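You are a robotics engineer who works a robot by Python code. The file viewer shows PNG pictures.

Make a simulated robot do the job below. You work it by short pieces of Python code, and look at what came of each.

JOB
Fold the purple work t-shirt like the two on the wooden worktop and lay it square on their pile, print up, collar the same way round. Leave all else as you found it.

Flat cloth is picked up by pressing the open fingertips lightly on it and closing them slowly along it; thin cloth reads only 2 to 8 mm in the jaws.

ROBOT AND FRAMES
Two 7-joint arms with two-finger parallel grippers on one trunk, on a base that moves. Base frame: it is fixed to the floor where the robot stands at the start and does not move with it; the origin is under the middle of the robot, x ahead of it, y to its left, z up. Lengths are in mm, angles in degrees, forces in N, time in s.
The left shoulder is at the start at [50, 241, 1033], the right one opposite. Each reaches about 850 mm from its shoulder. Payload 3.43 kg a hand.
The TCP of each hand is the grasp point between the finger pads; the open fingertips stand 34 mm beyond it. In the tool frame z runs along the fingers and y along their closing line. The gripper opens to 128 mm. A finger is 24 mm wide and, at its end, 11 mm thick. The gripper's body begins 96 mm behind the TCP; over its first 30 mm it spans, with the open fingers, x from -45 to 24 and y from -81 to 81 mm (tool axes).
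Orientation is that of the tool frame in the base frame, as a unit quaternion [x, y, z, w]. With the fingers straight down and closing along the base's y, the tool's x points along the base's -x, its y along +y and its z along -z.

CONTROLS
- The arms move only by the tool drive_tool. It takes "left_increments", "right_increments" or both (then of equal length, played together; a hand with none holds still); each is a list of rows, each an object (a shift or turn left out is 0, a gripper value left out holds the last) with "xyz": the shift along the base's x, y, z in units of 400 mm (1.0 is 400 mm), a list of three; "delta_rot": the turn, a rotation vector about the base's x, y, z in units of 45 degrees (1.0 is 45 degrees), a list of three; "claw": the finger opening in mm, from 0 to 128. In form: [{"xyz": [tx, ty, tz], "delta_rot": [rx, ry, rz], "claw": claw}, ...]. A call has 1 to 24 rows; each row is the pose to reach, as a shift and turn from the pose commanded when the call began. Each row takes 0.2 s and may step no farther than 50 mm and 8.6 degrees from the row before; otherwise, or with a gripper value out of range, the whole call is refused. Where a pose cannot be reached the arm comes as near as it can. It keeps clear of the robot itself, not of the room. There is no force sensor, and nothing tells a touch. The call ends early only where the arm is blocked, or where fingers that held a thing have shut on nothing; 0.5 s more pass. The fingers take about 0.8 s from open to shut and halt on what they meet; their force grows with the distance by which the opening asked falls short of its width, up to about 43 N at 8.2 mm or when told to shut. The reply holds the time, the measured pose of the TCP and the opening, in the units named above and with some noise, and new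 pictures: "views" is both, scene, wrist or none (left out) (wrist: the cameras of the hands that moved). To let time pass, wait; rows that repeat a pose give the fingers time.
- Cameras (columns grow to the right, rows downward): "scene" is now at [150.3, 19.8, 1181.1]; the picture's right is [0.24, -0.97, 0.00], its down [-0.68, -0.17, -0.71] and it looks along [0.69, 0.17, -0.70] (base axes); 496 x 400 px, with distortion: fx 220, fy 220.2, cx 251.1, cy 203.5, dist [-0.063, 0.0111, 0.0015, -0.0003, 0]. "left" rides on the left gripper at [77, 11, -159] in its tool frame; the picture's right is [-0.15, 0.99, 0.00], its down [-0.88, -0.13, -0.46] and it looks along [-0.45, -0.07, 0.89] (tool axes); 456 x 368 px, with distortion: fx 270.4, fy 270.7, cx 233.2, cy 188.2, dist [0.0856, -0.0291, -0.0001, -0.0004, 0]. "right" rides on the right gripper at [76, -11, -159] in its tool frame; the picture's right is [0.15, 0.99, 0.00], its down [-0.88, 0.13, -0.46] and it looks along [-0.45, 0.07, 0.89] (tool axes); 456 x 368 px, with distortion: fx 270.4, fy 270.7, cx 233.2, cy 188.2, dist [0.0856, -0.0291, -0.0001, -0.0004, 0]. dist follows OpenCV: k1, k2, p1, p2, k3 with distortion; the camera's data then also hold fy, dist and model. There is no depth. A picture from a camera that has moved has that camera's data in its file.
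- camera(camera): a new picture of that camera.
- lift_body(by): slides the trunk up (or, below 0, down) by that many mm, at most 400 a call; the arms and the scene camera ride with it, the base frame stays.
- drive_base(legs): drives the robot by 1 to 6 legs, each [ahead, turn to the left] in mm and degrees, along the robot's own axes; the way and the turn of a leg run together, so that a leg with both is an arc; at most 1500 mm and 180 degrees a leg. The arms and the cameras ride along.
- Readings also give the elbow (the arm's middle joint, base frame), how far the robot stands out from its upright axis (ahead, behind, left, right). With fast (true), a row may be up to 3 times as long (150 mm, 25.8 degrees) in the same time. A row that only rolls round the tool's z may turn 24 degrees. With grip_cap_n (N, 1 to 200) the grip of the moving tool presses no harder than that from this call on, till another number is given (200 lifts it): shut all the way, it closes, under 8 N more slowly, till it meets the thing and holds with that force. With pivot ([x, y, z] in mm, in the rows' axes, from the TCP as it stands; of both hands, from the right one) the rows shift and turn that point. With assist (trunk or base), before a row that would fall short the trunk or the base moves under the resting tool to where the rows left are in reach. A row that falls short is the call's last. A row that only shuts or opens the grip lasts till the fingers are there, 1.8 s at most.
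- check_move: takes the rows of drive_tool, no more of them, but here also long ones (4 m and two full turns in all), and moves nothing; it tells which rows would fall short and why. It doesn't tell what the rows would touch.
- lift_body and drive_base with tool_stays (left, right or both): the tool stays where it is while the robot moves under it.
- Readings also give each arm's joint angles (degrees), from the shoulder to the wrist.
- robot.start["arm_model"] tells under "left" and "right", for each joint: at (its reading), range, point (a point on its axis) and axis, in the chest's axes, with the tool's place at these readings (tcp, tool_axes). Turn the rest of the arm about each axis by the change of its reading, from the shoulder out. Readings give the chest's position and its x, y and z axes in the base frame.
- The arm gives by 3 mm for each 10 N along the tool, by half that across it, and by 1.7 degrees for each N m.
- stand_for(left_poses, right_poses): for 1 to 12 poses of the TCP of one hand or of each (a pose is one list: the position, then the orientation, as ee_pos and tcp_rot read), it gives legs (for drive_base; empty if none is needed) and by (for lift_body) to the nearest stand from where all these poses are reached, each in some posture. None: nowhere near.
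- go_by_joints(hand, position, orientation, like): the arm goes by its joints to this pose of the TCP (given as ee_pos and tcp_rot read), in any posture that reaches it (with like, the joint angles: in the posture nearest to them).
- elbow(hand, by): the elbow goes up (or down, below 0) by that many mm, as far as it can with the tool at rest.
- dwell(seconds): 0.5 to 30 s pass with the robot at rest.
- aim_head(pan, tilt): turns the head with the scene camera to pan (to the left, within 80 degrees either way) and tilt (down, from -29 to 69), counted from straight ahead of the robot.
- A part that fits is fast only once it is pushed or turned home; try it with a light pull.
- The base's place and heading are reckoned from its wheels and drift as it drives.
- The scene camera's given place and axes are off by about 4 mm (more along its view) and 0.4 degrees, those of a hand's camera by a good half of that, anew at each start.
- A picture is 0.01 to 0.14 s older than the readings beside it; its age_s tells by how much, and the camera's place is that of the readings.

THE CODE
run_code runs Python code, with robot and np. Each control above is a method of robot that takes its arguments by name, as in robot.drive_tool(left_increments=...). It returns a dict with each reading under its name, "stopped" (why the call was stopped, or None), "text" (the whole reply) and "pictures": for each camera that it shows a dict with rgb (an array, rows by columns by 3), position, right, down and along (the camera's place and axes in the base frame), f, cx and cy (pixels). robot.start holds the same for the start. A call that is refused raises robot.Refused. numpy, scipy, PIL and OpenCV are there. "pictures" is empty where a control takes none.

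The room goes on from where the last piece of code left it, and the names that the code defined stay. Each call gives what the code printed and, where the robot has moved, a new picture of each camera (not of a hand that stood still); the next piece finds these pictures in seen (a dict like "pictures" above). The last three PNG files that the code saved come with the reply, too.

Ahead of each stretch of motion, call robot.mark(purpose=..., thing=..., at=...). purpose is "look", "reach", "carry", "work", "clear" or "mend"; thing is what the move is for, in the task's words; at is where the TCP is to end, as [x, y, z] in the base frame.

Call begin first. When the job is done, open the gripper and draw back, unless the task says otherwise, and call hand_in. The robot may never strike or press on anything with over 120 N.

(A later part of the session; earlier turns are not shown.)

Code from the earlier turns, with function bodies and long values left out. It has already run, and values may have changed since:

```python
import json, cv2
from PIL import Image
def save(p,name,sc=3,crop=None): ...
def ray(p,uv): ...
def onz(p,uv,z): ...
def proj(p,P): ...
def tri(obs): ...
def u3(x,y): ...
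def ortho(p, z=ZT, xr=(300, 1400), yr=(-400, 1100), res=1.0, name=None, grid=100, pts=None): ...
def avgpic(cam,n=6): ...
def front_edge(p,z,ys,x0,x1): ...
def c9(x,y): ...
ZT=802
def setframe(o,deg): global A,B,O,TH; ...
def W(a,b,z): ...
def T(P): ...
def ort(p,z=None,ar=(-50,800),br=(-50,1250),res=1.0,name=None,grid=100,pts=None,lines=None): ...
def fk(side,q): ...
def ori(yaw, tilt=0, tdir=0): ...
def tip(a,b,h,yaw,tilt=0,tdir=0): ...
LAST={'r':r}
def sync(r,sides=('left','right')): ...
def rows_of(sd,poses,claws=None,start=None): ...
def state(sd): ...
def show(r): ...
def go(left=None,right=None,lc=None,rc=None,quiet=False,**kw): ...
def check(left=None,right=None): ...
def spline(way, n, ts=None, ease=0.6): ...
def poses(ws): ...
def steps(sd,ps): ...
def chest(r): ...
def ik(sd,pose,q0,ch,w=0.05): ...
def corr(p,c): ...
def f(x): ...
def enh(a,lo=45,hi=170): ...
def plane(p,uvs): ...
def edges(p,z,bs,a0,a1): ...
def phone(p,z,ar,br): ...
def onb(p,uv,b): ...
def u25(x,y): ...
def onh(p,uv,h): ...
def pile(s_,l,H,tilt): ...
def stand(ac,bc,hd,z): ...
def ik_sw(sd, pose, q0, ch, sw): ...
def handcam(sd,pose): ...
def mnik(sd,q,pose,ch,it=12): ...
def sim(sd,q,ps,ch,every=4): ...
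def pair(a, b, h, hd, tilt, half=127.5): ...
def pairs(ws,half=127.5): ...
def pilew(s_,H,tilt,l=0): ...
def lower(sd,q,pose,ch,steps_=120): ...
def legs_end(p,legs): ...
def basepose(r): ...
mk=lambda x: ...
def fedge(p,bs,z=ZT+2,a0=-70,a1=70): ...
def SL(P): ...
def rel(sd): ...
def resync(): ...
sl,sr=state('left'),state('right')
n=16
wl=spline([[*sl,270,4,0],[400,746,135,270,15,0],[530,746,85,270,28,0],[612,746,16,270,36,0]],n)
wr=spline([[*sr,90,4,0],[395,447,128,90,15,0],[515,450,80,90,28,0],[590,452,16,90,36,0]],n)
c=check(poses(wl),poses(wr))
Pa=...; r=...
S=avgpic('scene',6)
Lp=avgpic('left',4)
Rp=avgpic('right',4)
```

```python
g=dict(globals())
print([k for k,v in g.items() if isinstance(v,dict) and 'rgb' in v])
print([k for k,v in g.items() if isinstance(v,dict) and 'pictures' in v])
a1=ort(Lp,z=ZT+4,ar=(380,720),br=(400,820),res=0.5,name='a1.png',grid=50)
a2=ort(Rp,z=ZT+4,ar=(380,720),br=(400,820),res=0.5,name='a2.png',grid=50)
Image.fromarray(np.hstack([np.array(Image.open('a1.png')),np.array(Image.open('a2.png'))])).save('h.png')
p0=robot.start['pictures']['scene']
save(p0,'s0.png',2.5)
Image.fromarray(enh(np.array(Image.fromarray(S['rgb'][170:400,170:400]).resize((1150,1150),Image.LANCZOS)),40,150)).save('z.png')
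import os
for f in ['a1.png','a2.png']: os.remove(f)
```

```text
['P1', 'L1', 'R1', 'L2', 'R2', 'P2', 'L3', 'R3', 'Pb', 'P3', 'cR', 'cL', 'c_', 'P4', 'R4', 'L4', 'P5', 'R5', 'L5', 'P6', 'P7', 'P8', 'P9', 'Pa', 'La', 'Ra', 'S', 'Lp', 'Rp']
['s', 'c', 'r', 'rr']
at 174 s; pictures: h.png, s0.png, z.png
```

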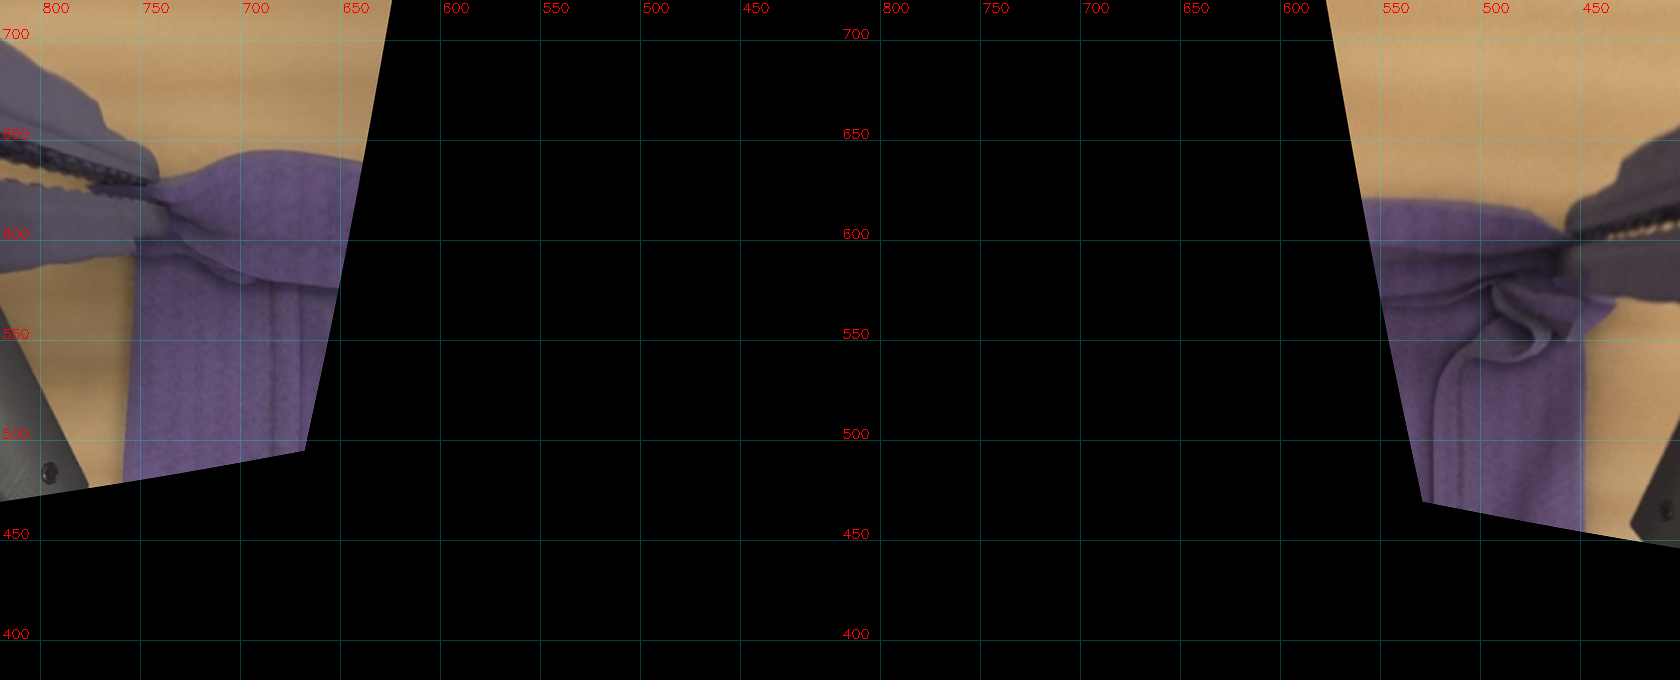

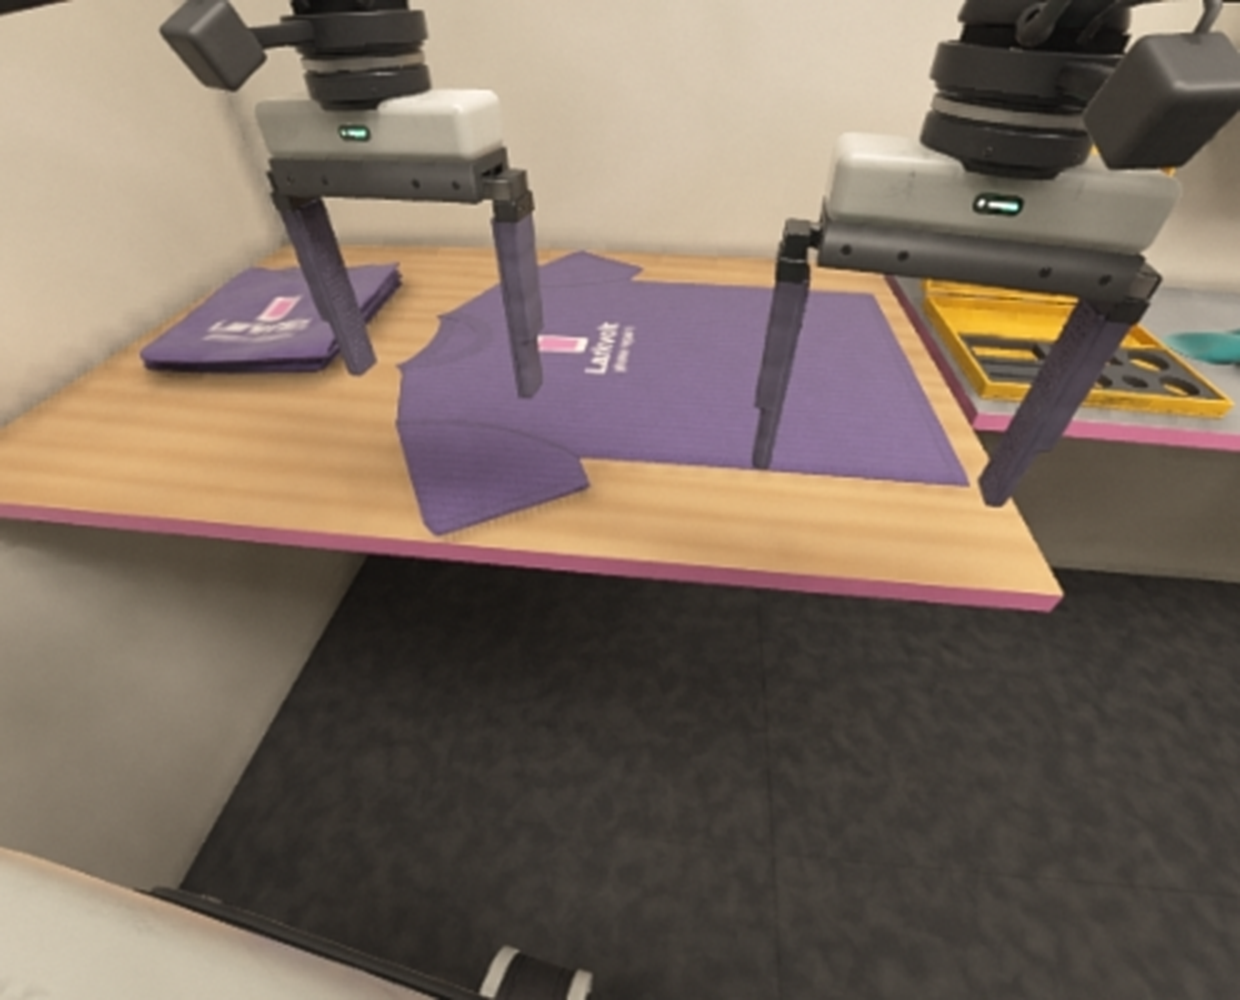

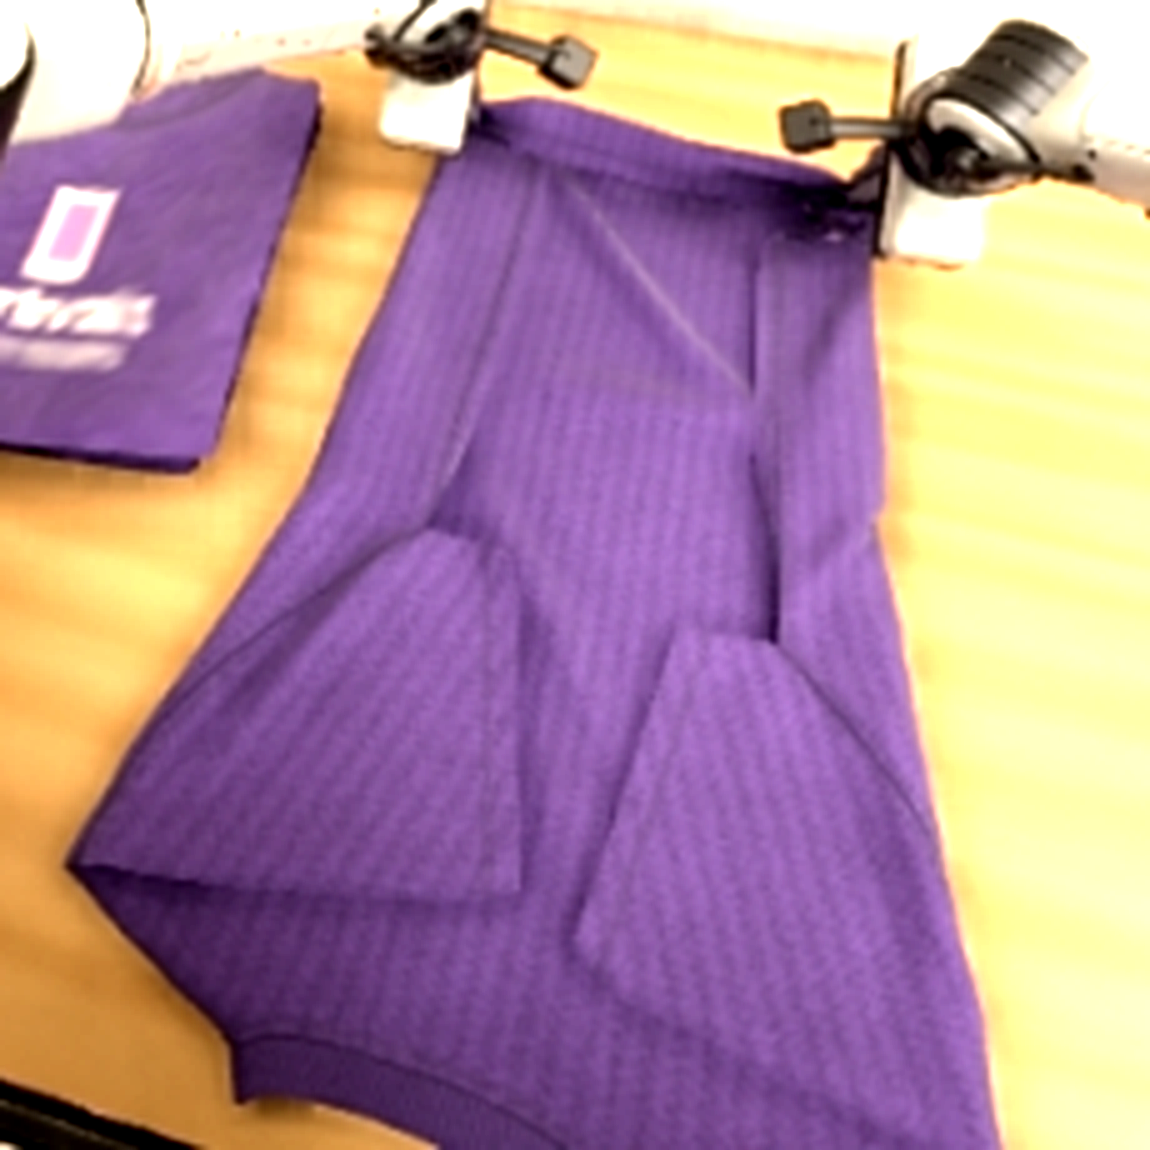

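```python
r=LAST['r'];print(r['text'])
print(basepose(r))
```

```text
time_s: 173.2
left_ee_pos: [1007.1, 522.0, 845.8]
left_tcp_rot: [0.71, -0.633, 0.207, -0.231]
left_grip_width: 6.4
left_joint angles: [78.3, 3.2, -114.7, 30.8, -99.9, 37.0, -46.5]
left_elbow: [601.9, 585.0, 1148.0]
right_ee_pos: [1020.4, 227.3, 847.4]
right_tcp_rot: [0.631, 0.71, 0.233, 0.208]
right_grip_width: 3.4
right_joint angles: [81.5, 13.9, -115.7, 48.6, -110.3, 37.1, -34.4]
right_elbow: [663.0, 50.0, 1165.0]
left joints allow a turn about the tool's z of: [120.0, -220.0]
right joints allow a turn about the tool's z of: [220.0, -140.0]
trunk travel left (down, up): [-390.0, 11.0]
robot x, y, heading: [279.3, 302.9, 6.9]
stands out: [780.0, 280.0, 310.0, 370.0]
chest position: [279.0, 304.9, 1218.9]
chest axes: [[0.9931, 0.1169, 0.0008], [-0.1169, 0.9931, 0.0], [-0.0008, -0.0001, 1.0]]
head pan, tilt: [13.8, 44.4]
[-157.2178019   615.39475912    0.03351895]
at 174 s; pictures: none, as the robot has not moved
```

```python
robot.mark(purpose='mend',thing='hem of the purple t-shirt',at=tip(632,746,58,270,16,0)[0].tolist())
t0=LAST['r']['time_s']
r=robot.drive_base(legs=[[88,0]],tool_stays='both');LAST['r']=r
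print(r['stopped'],r['time_s']-t0,basepose(r));sync(r);show(r)
cl=state('left');cr=state('right')
wl=spline([[*cl,270,36,0],[632,746,58,270,17,0]],5);wr=spline([[*cr,90,36,0],[612,453,58,90,15,0]],5)
PL,PR=poses(wl),poses(wr);print(steps('left',PL),steps('right',PR))
c=check(PL,PR)
```

```text
stopped in leg 1: the robot was blocked (the scanner: something stands in the base's way); the commanded pose is now the measured one 4.100000000000023 [-109.67518077  615.56556855   -0.0012931 ]
t 177.3 stopped stopped in leg 1: the robot was blocked (the scanner: something stands in the base's way); the commanded pose is now the measured one chest z 1218.9
left tip [611.7 745.5  17.1] cmd [611.7 745.5  17.1] rot err 0.0 grip 6.4 q [85.8, 12.1, -123.5, 57.3, -113.4, 37.6, -20.7] elbow [ 245.  906. 1186.]
right tip [590.5 452.9  19.2] cmd [590.5 452.9  19.2] rot err 0.0 grip 3.4 q [86.3, 20.6, -120.7, 68.0, -121.8, 39.9, -16.3] elbow [ 236.  282. 1190.]
(np.float64(14.622546371971143), np.float64(5.042793735874399)) (np.float64(14.59571290739106), np.float64(5.573614129124335))
left hand would fall short: row 4, 5 (row 4: the arm is stretched; short by 5.0 mm and 1.0 degrees; no clear posture reaches the last pose from here; it does with the base 100.0 mm ahead and 0.0 to the left; it does with the tool turned by [3.0, -30.0, 0.0] degrees about the base axes; with assist the robot looks for a place from which the rows are in reach)
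right hand would fall short: row 5 (row 5: the arm is stretched; short by 3.0 mm and 1.0 degrees; the last pose is in reach with the trunk moved by -50.0 mm; with assist the robot looks for a place from which the rows are in reach)
at 177 s; pictures: scene
```

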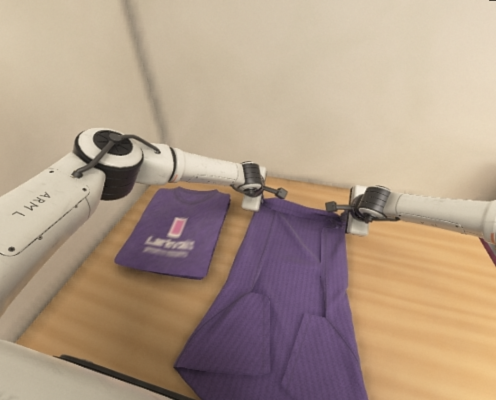

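```python
wl=spline([[*cl,270,36,0],[630,746,58,270,27,0]],4);wr=spline([[*cr,90,36,0],[611,453,58,90,23,0]],4)
PL,PR=poses(wl),poses(wr);print(steps('left',PL),steps('right',PR))
c=check(PL,PR)
if 'fall short' not in c['text']:
    r=go(PL,PR)
    S=avgpic('scene',4);Lp=avgpic('left',3);Rp=avgpic('right',3)
    Image.fromarray(enh(np.array(Image.fromarray(S['rgb'][150:300,220:390]).resize((1190,1050),Image.LANCZOS)),40,170)).save('z.png')
    Image.fromarray(np.hstack([cv2.resize(Lp['rgb'],None,fx=2,fy=2,interpolation=cv2.INTER_CUBIC),cv2.resize(Rp['rgb'],None,fx=2,fy=2,interpolation=cv2.INTER_CUBIC)])).save('h.png')
```

```text
(np.float64(15.41834800068781), np.float64(2.8091883092036816)) (np.float64(15.820581919605104), np.float64(4.057716446627542))
every row is in reach
t 178.7 stopped None chest z 1218.9
left tip [630.5 745.8  58.3] cmd [630. 746.  58.] rot err 0.3 grip 6.4 q [85.6, 6.2, -113.3, 37.5, -90.1, 49.7, -52.1] elbow [ 249.  872. 1187.]
right tip [611.4 453.3  56.7] cmd [611. 453.  58.] rot err 0.4 grip 3.2 q [86.6, 12.1, -111.5, 43.8, -90.4, 53.0, -53.1] elbow [ 247.  328. 1193.]
at 179 s; pictures: scene, right, left, z.png, h.png
```

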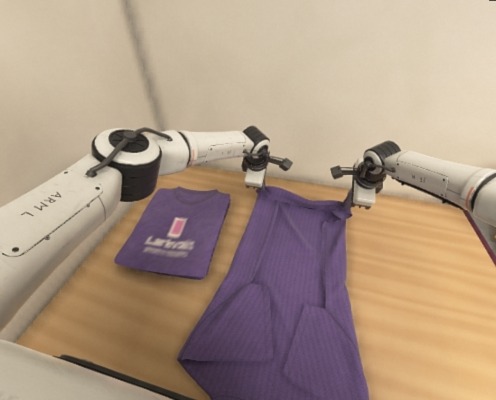

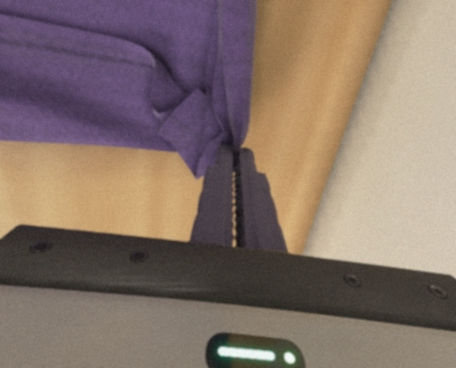

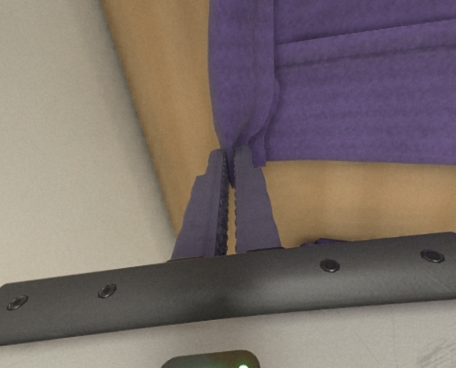

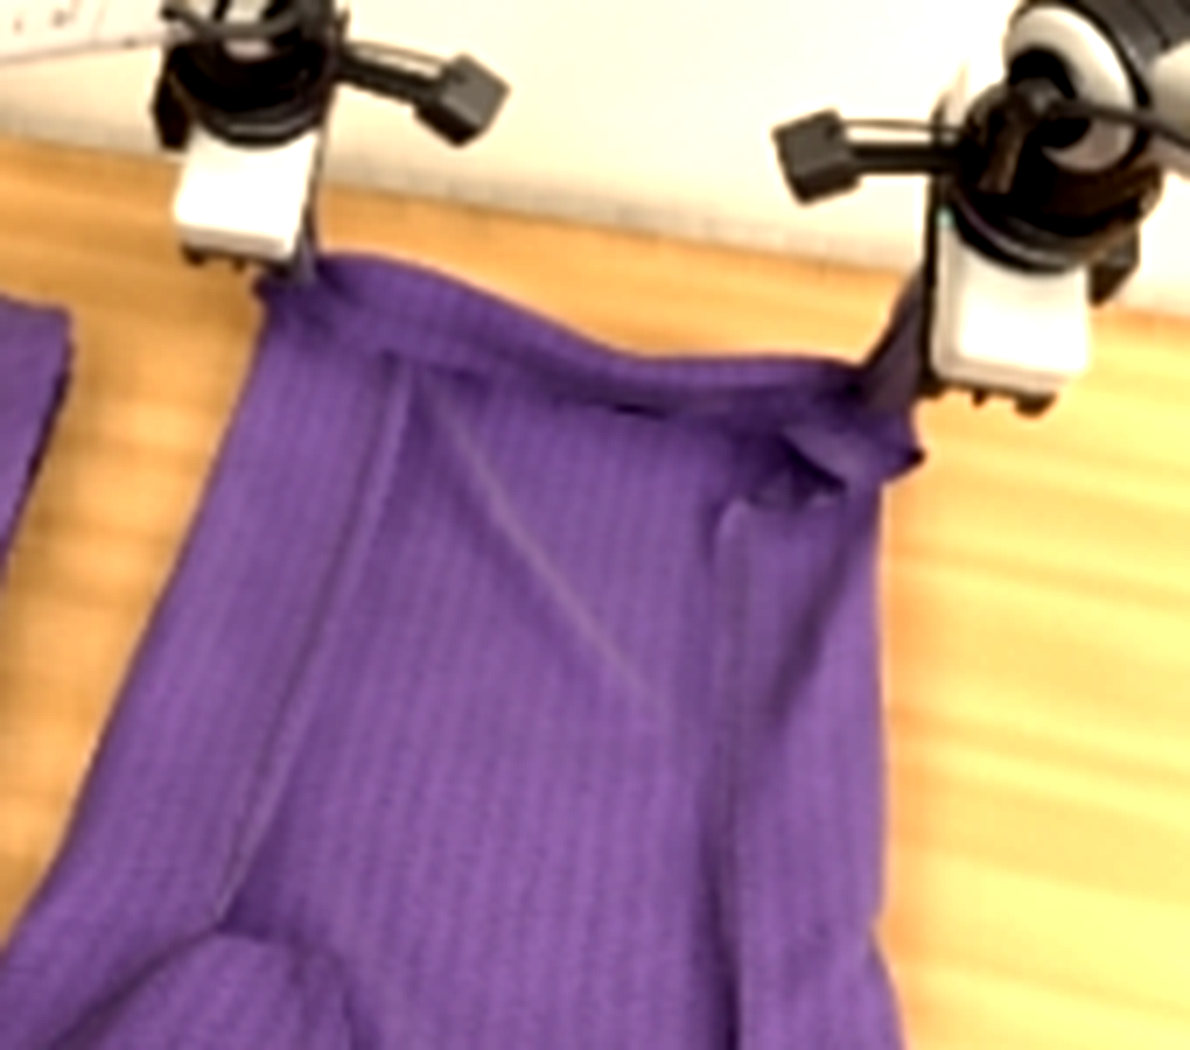

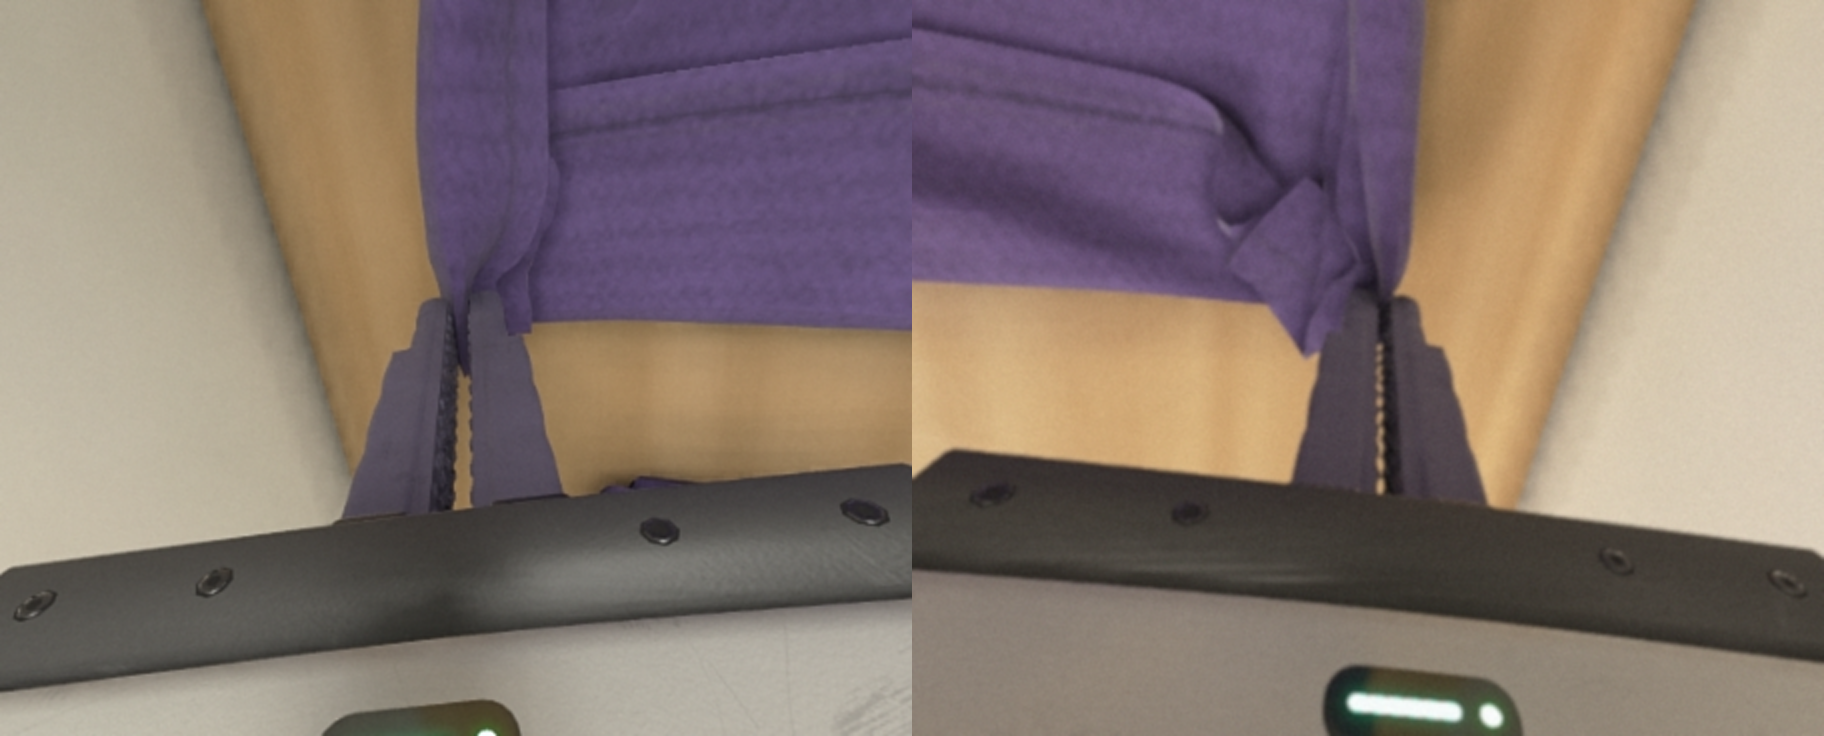

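```python
robot.mark(purpose='clear',thing='hem of the purple t-shirt',at=tip(612,746,110,270,27,0)[0].tolist())
PL=poses([[632,746,59,270,27,0],[632,746,62,270,27,0],[626,746,80,270,27,0],[616,746,102,270,27,0],[612,746,110,270,27,0]])
PR=poses([[613,453,59,90,23,0],[613,453,62,90,23,0],[608,453,80,90,23,0],[600,453,102,90,23,0],[597,453,110,90,23,0]])
r=go(PL,PR,[44]*5,[44]*5)
def look(crop=(220,150,390,300),sc=7):
    global S,Lp,Rp
    S=avgpic('scene',4);Lp=avgpic('left',3);Rp=avgpic('right',3)
    if crop:
        a=S['rgb'][crop[1]:crop[3],crop[0]:crop[2]]
        Image.fromarray(enh(np.array(Image.fromarray(a).resize((int(a.shape[1]*sc),int(a.shape[0]*sc)),Image.LANCZOS)),40,170)).save('z.png')
    Image.fromarray(np.hstack([cv2.resize(Lp['rgb'],None,fx=2,fy=2,interpolation=cv2.INTER_CUBIC),cv2.resize(Rp['rgb'],None,fx=2,fy=2,interpolation=cv2.INTER_CUBIC)])).save('h.png')
look()
ort(S,z=ZT+3,ar=(0,780),br=(350,900),res=0.7,name='o.png',grid=50);
```

```text
t 180.7 stopped None chest z 1218.9
left tip [612.4 746.3 109.7] cmd [612. 746. 110.] rot err 0.2 grip 44.4 q [93.6, 12.5, -114.2, 52.8, -92.2, 53.4, -44.0] elbow [ 247.  906. 1230.]
right tip [597.3 452.9 108.7] cmd [597. 453. 110.] rot err 0.3 grip 44.2 q [93.3, 17.1, -111.2, 54.6, -90.8, 57.6, -48.5] elbow [ 242.  301. 1229.]
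at 181 s; pictures: scene, right, left, z.png, h.png, o.png
```

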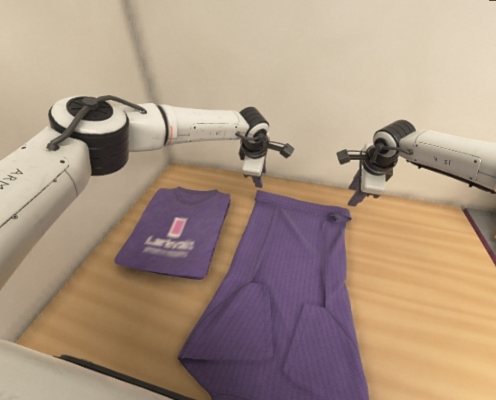

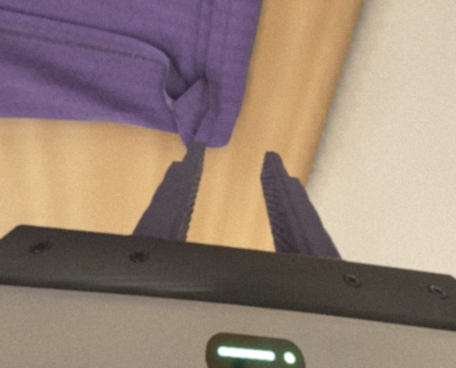

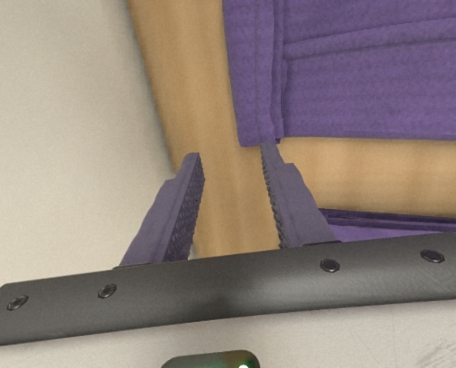

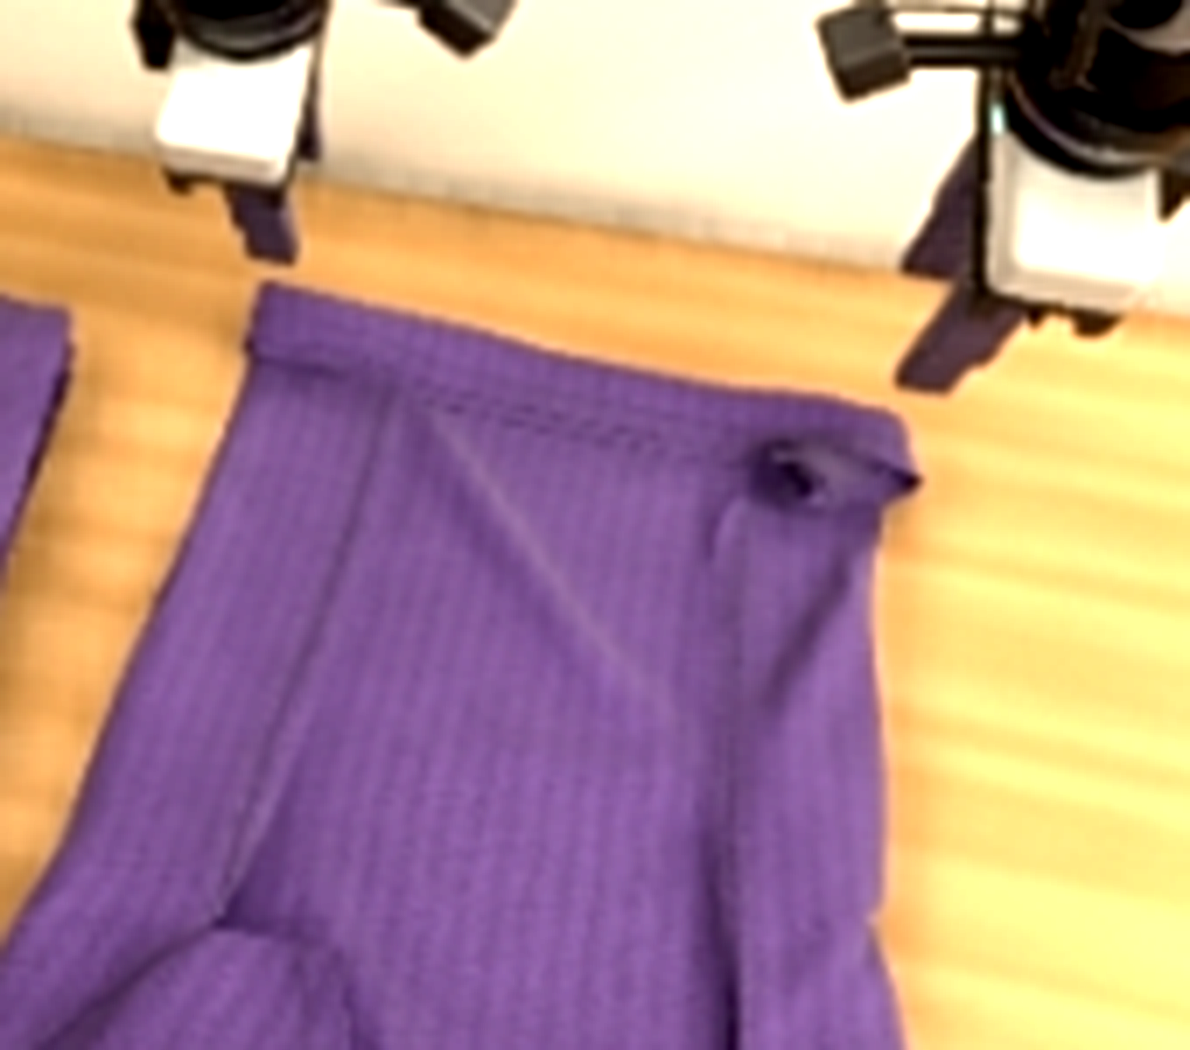

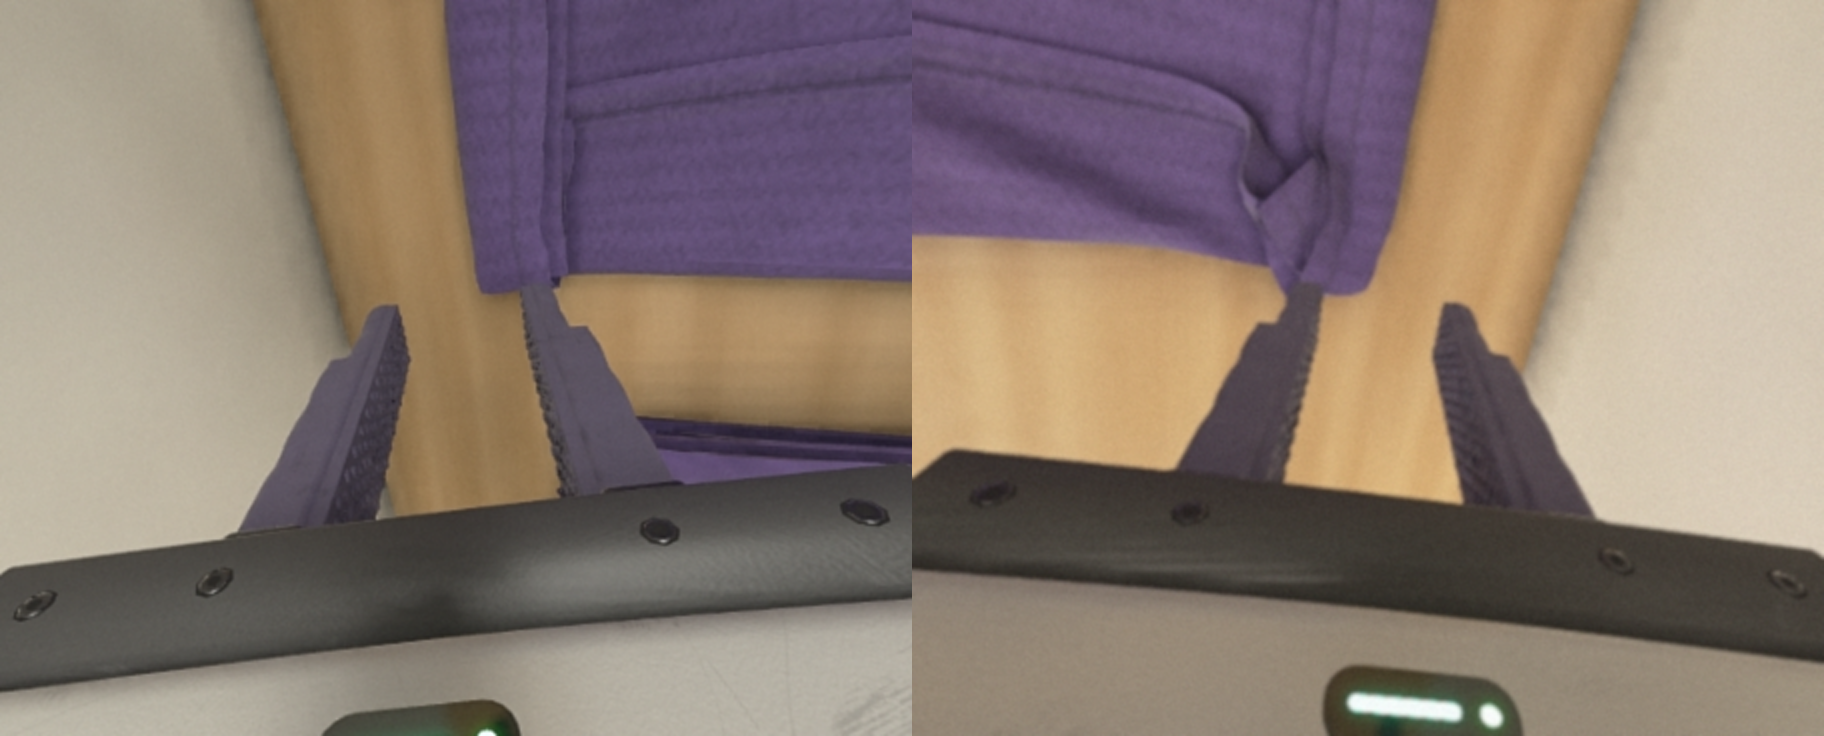

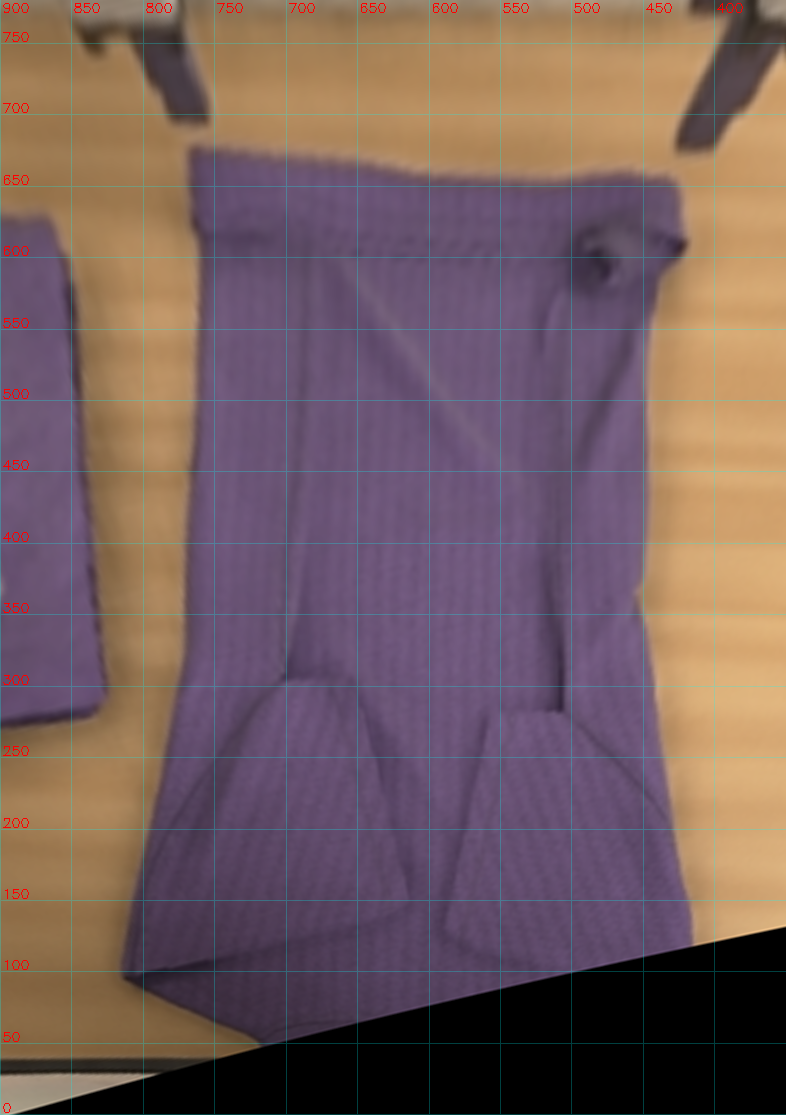

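```python
robot.mark(purpose='mend',thing='sleeves of the purple t-shirt',at=tip(140,640,60,180)[0].tolist())
r=robot.drive_base(legs=[[-260,0]]);LAST['r']=r;print(r['stopped'])
r=robot.dwell(seconds=0.5);LAST['r']=r;sync(r);show(r);print(basepose(r))
S=avgpic('scene',8);Lp=avgpic('left',3);Rp=avgpic('right',3)
save(S,'s.png',2.5)
ort(S,z=ZT+2,ar=(-40,460),br=(350,900),res=0.5,name='o.png',grid=50);
```

```text
None
t 183.3 stopped None chest z 1218.9
left tip [350.6 747.8 109.5] cmd [350.6 747.8 109.5] rot err 0.0 grip 44.4 q [93.6, 12.5, -114.1, 52.7, -92.2, 53.4, -44.1] elbow [ -14.  907. 1230.]
right tip [336.3 455.1 108.7] cmd [336.3 455.1 108.7] rot err 0.0 grip 44.2 q [93.3, 17.0, -111.1, 54.4, -90.7, 57.6, -48.7] elbow [ -19.  303. 1229.]
[-370.71622854  615.83273363    0.1138511 ]
at 183 s; pictures: scene, right, left, s.png, o.png
```

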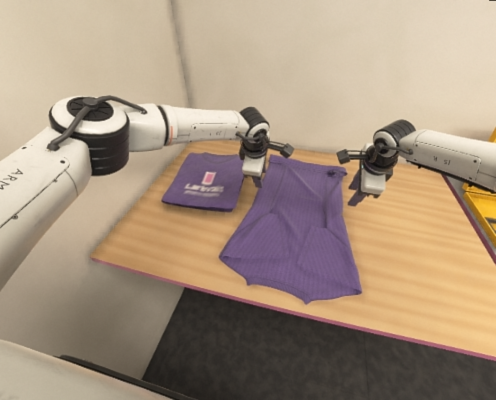

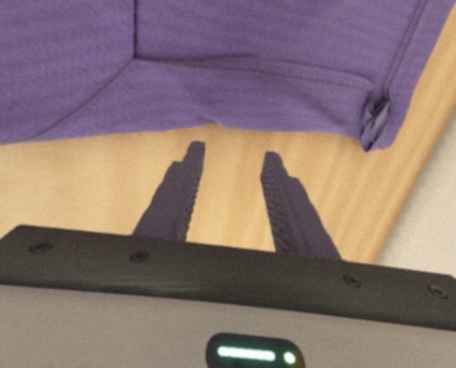

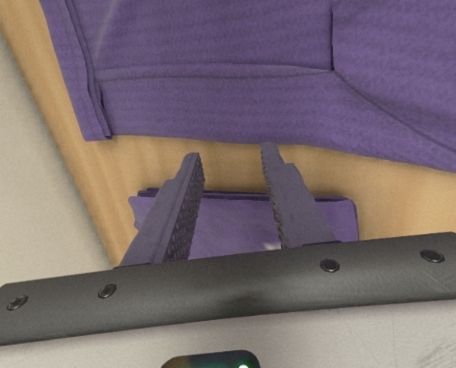

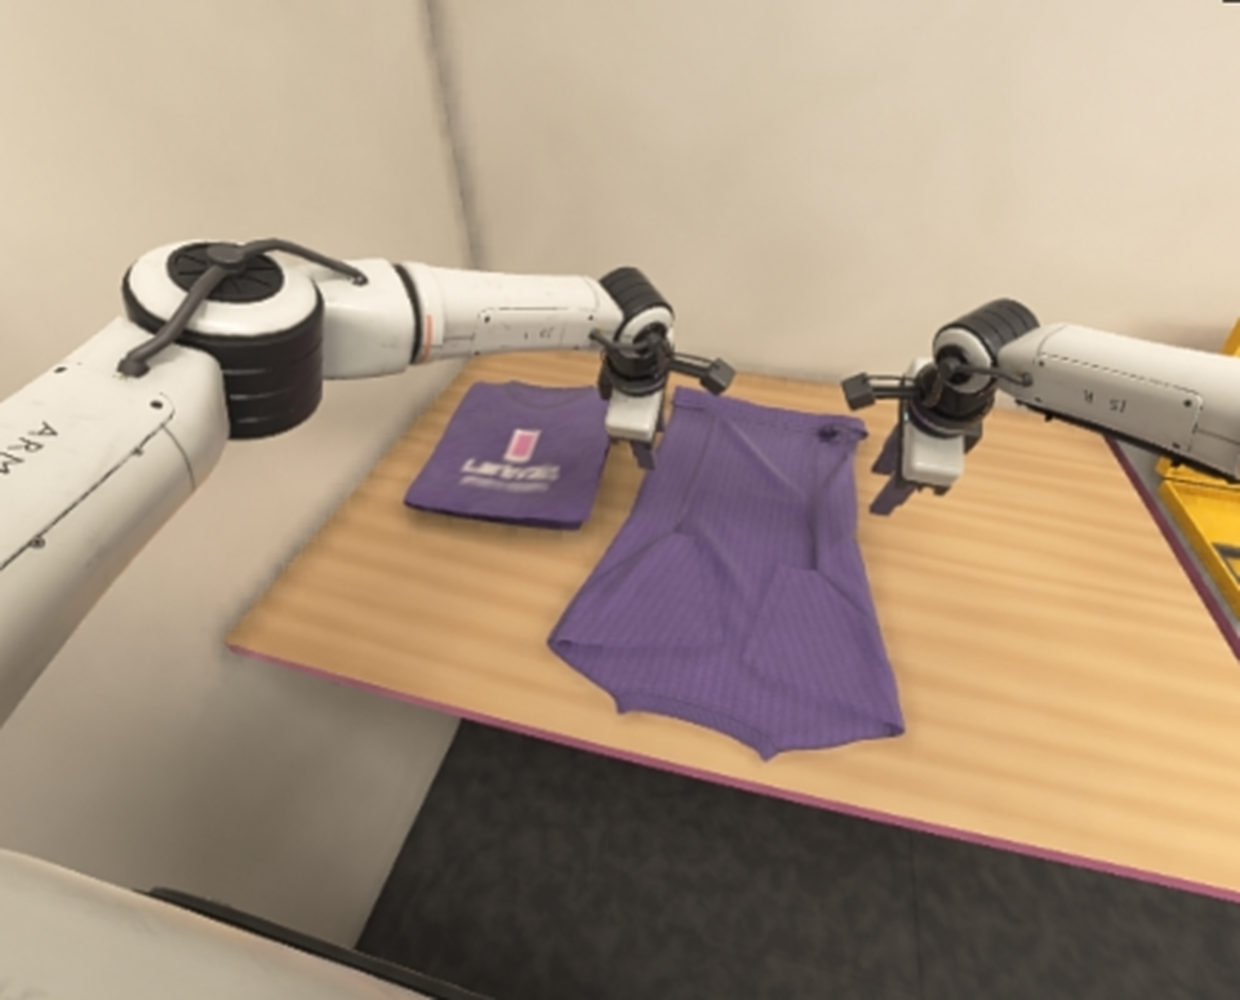

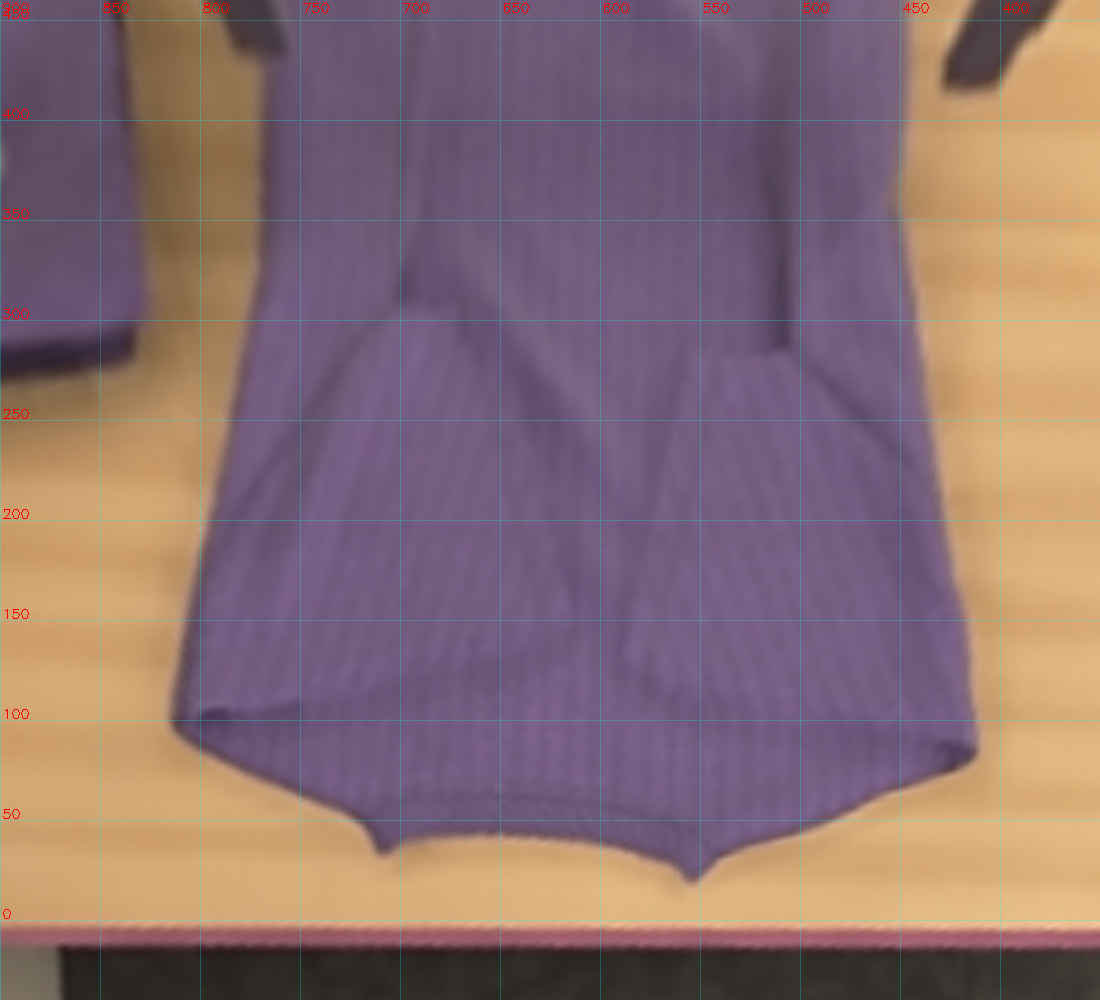

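```python
robot.mark(purpose='mend',thing='right sleeve of the purple t-shirt',at=tip(155,546,0,167)[0].tolist())
cl=state('left');cr=state('right')
wl=spline([[*cl,270,27,0],[170,770,95,192,0,0]],12,ease=.5);wr=spline([[*cr,90,23,0],[155,546,50,167,0,0]],12,ease=.5)
PL,PR=poses(wl),poses(wr);print(steps('left',PL),steps('right',PR))
c=check(PL,PR)
if 'fall short' not in c['text'] and max(steps('left',PL)[1],steps('right',PR)[1])<8.6:
    r=go(PL,PR,[42]*12,[42]*12)
    look(None)
```

```text
(np.float64(17.755985351299632), np.float64(8.779172071359703)) (np.float64(21.16787104947286), np.float64(8.547590447842579))
every row is in reach
at 183 s; pictures: scene
```

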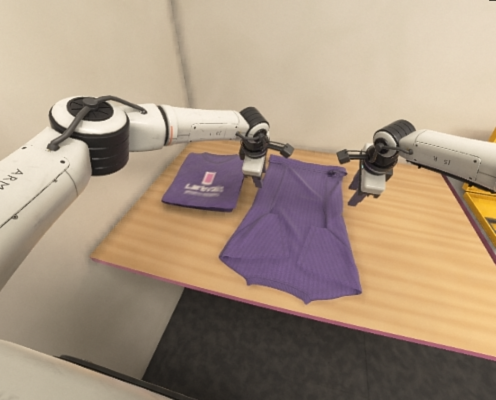

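```python
wl=spline([[*cl,270,27,0],[170,770,95,192,0,0]],12,ease=.35);wr=spline([[*cr,90,23,0],[155,546,50,167,0,0]],12,ease=.35)
PL,PR=poses(wl),poses(wr);print(steps('left',PL),steps('right',PR))
r=go(PL,PR,[42]*12,[42]*12)
look(None)
def hort(p,ar,br,z=3,res=0.3,name='o.png',grid=20,pts=None,lines=None,lo=50,hi=160):
    q=dict(p);g=p['rgb'].astype(float)
    q['rgb']=enh(p['rgb'],lo,hi)
    return ort(q,z=ZT+z,ar=ar,br=br,res=res,name=name,grid=grid,pts=pts,lines=lines)
hort(Rp,(60,340),(440,760),pts=[(155,546)]);
```

```text
(np.float64(16.60177505140739), np.float64(8.208846494985538)) (np.float64(19.79224928012595), np.float64(7.992285333869768))
t 186.3 stopped None chest z 1218.9
left tip [169.9 770.   94.8] cmd [170. 770.  95.] rot err 0.3 grip 41.4 q [96.4, 25.9, -110.2, 77.1, -79.9, 74.4, -119.5] elbow [ -35.  976. 1244.]
right tip [155.  545.9  50. ] cmd [155. 546.  50.] rot err 0.3 grip 41.2 q [90.5, 14.5, -109.6, 73.1, -83.9, 71.6, -109.4] elbow [ -15.  316. 1215.]
at 186 s; pictures: scene, right, left, h.png, o.png
```

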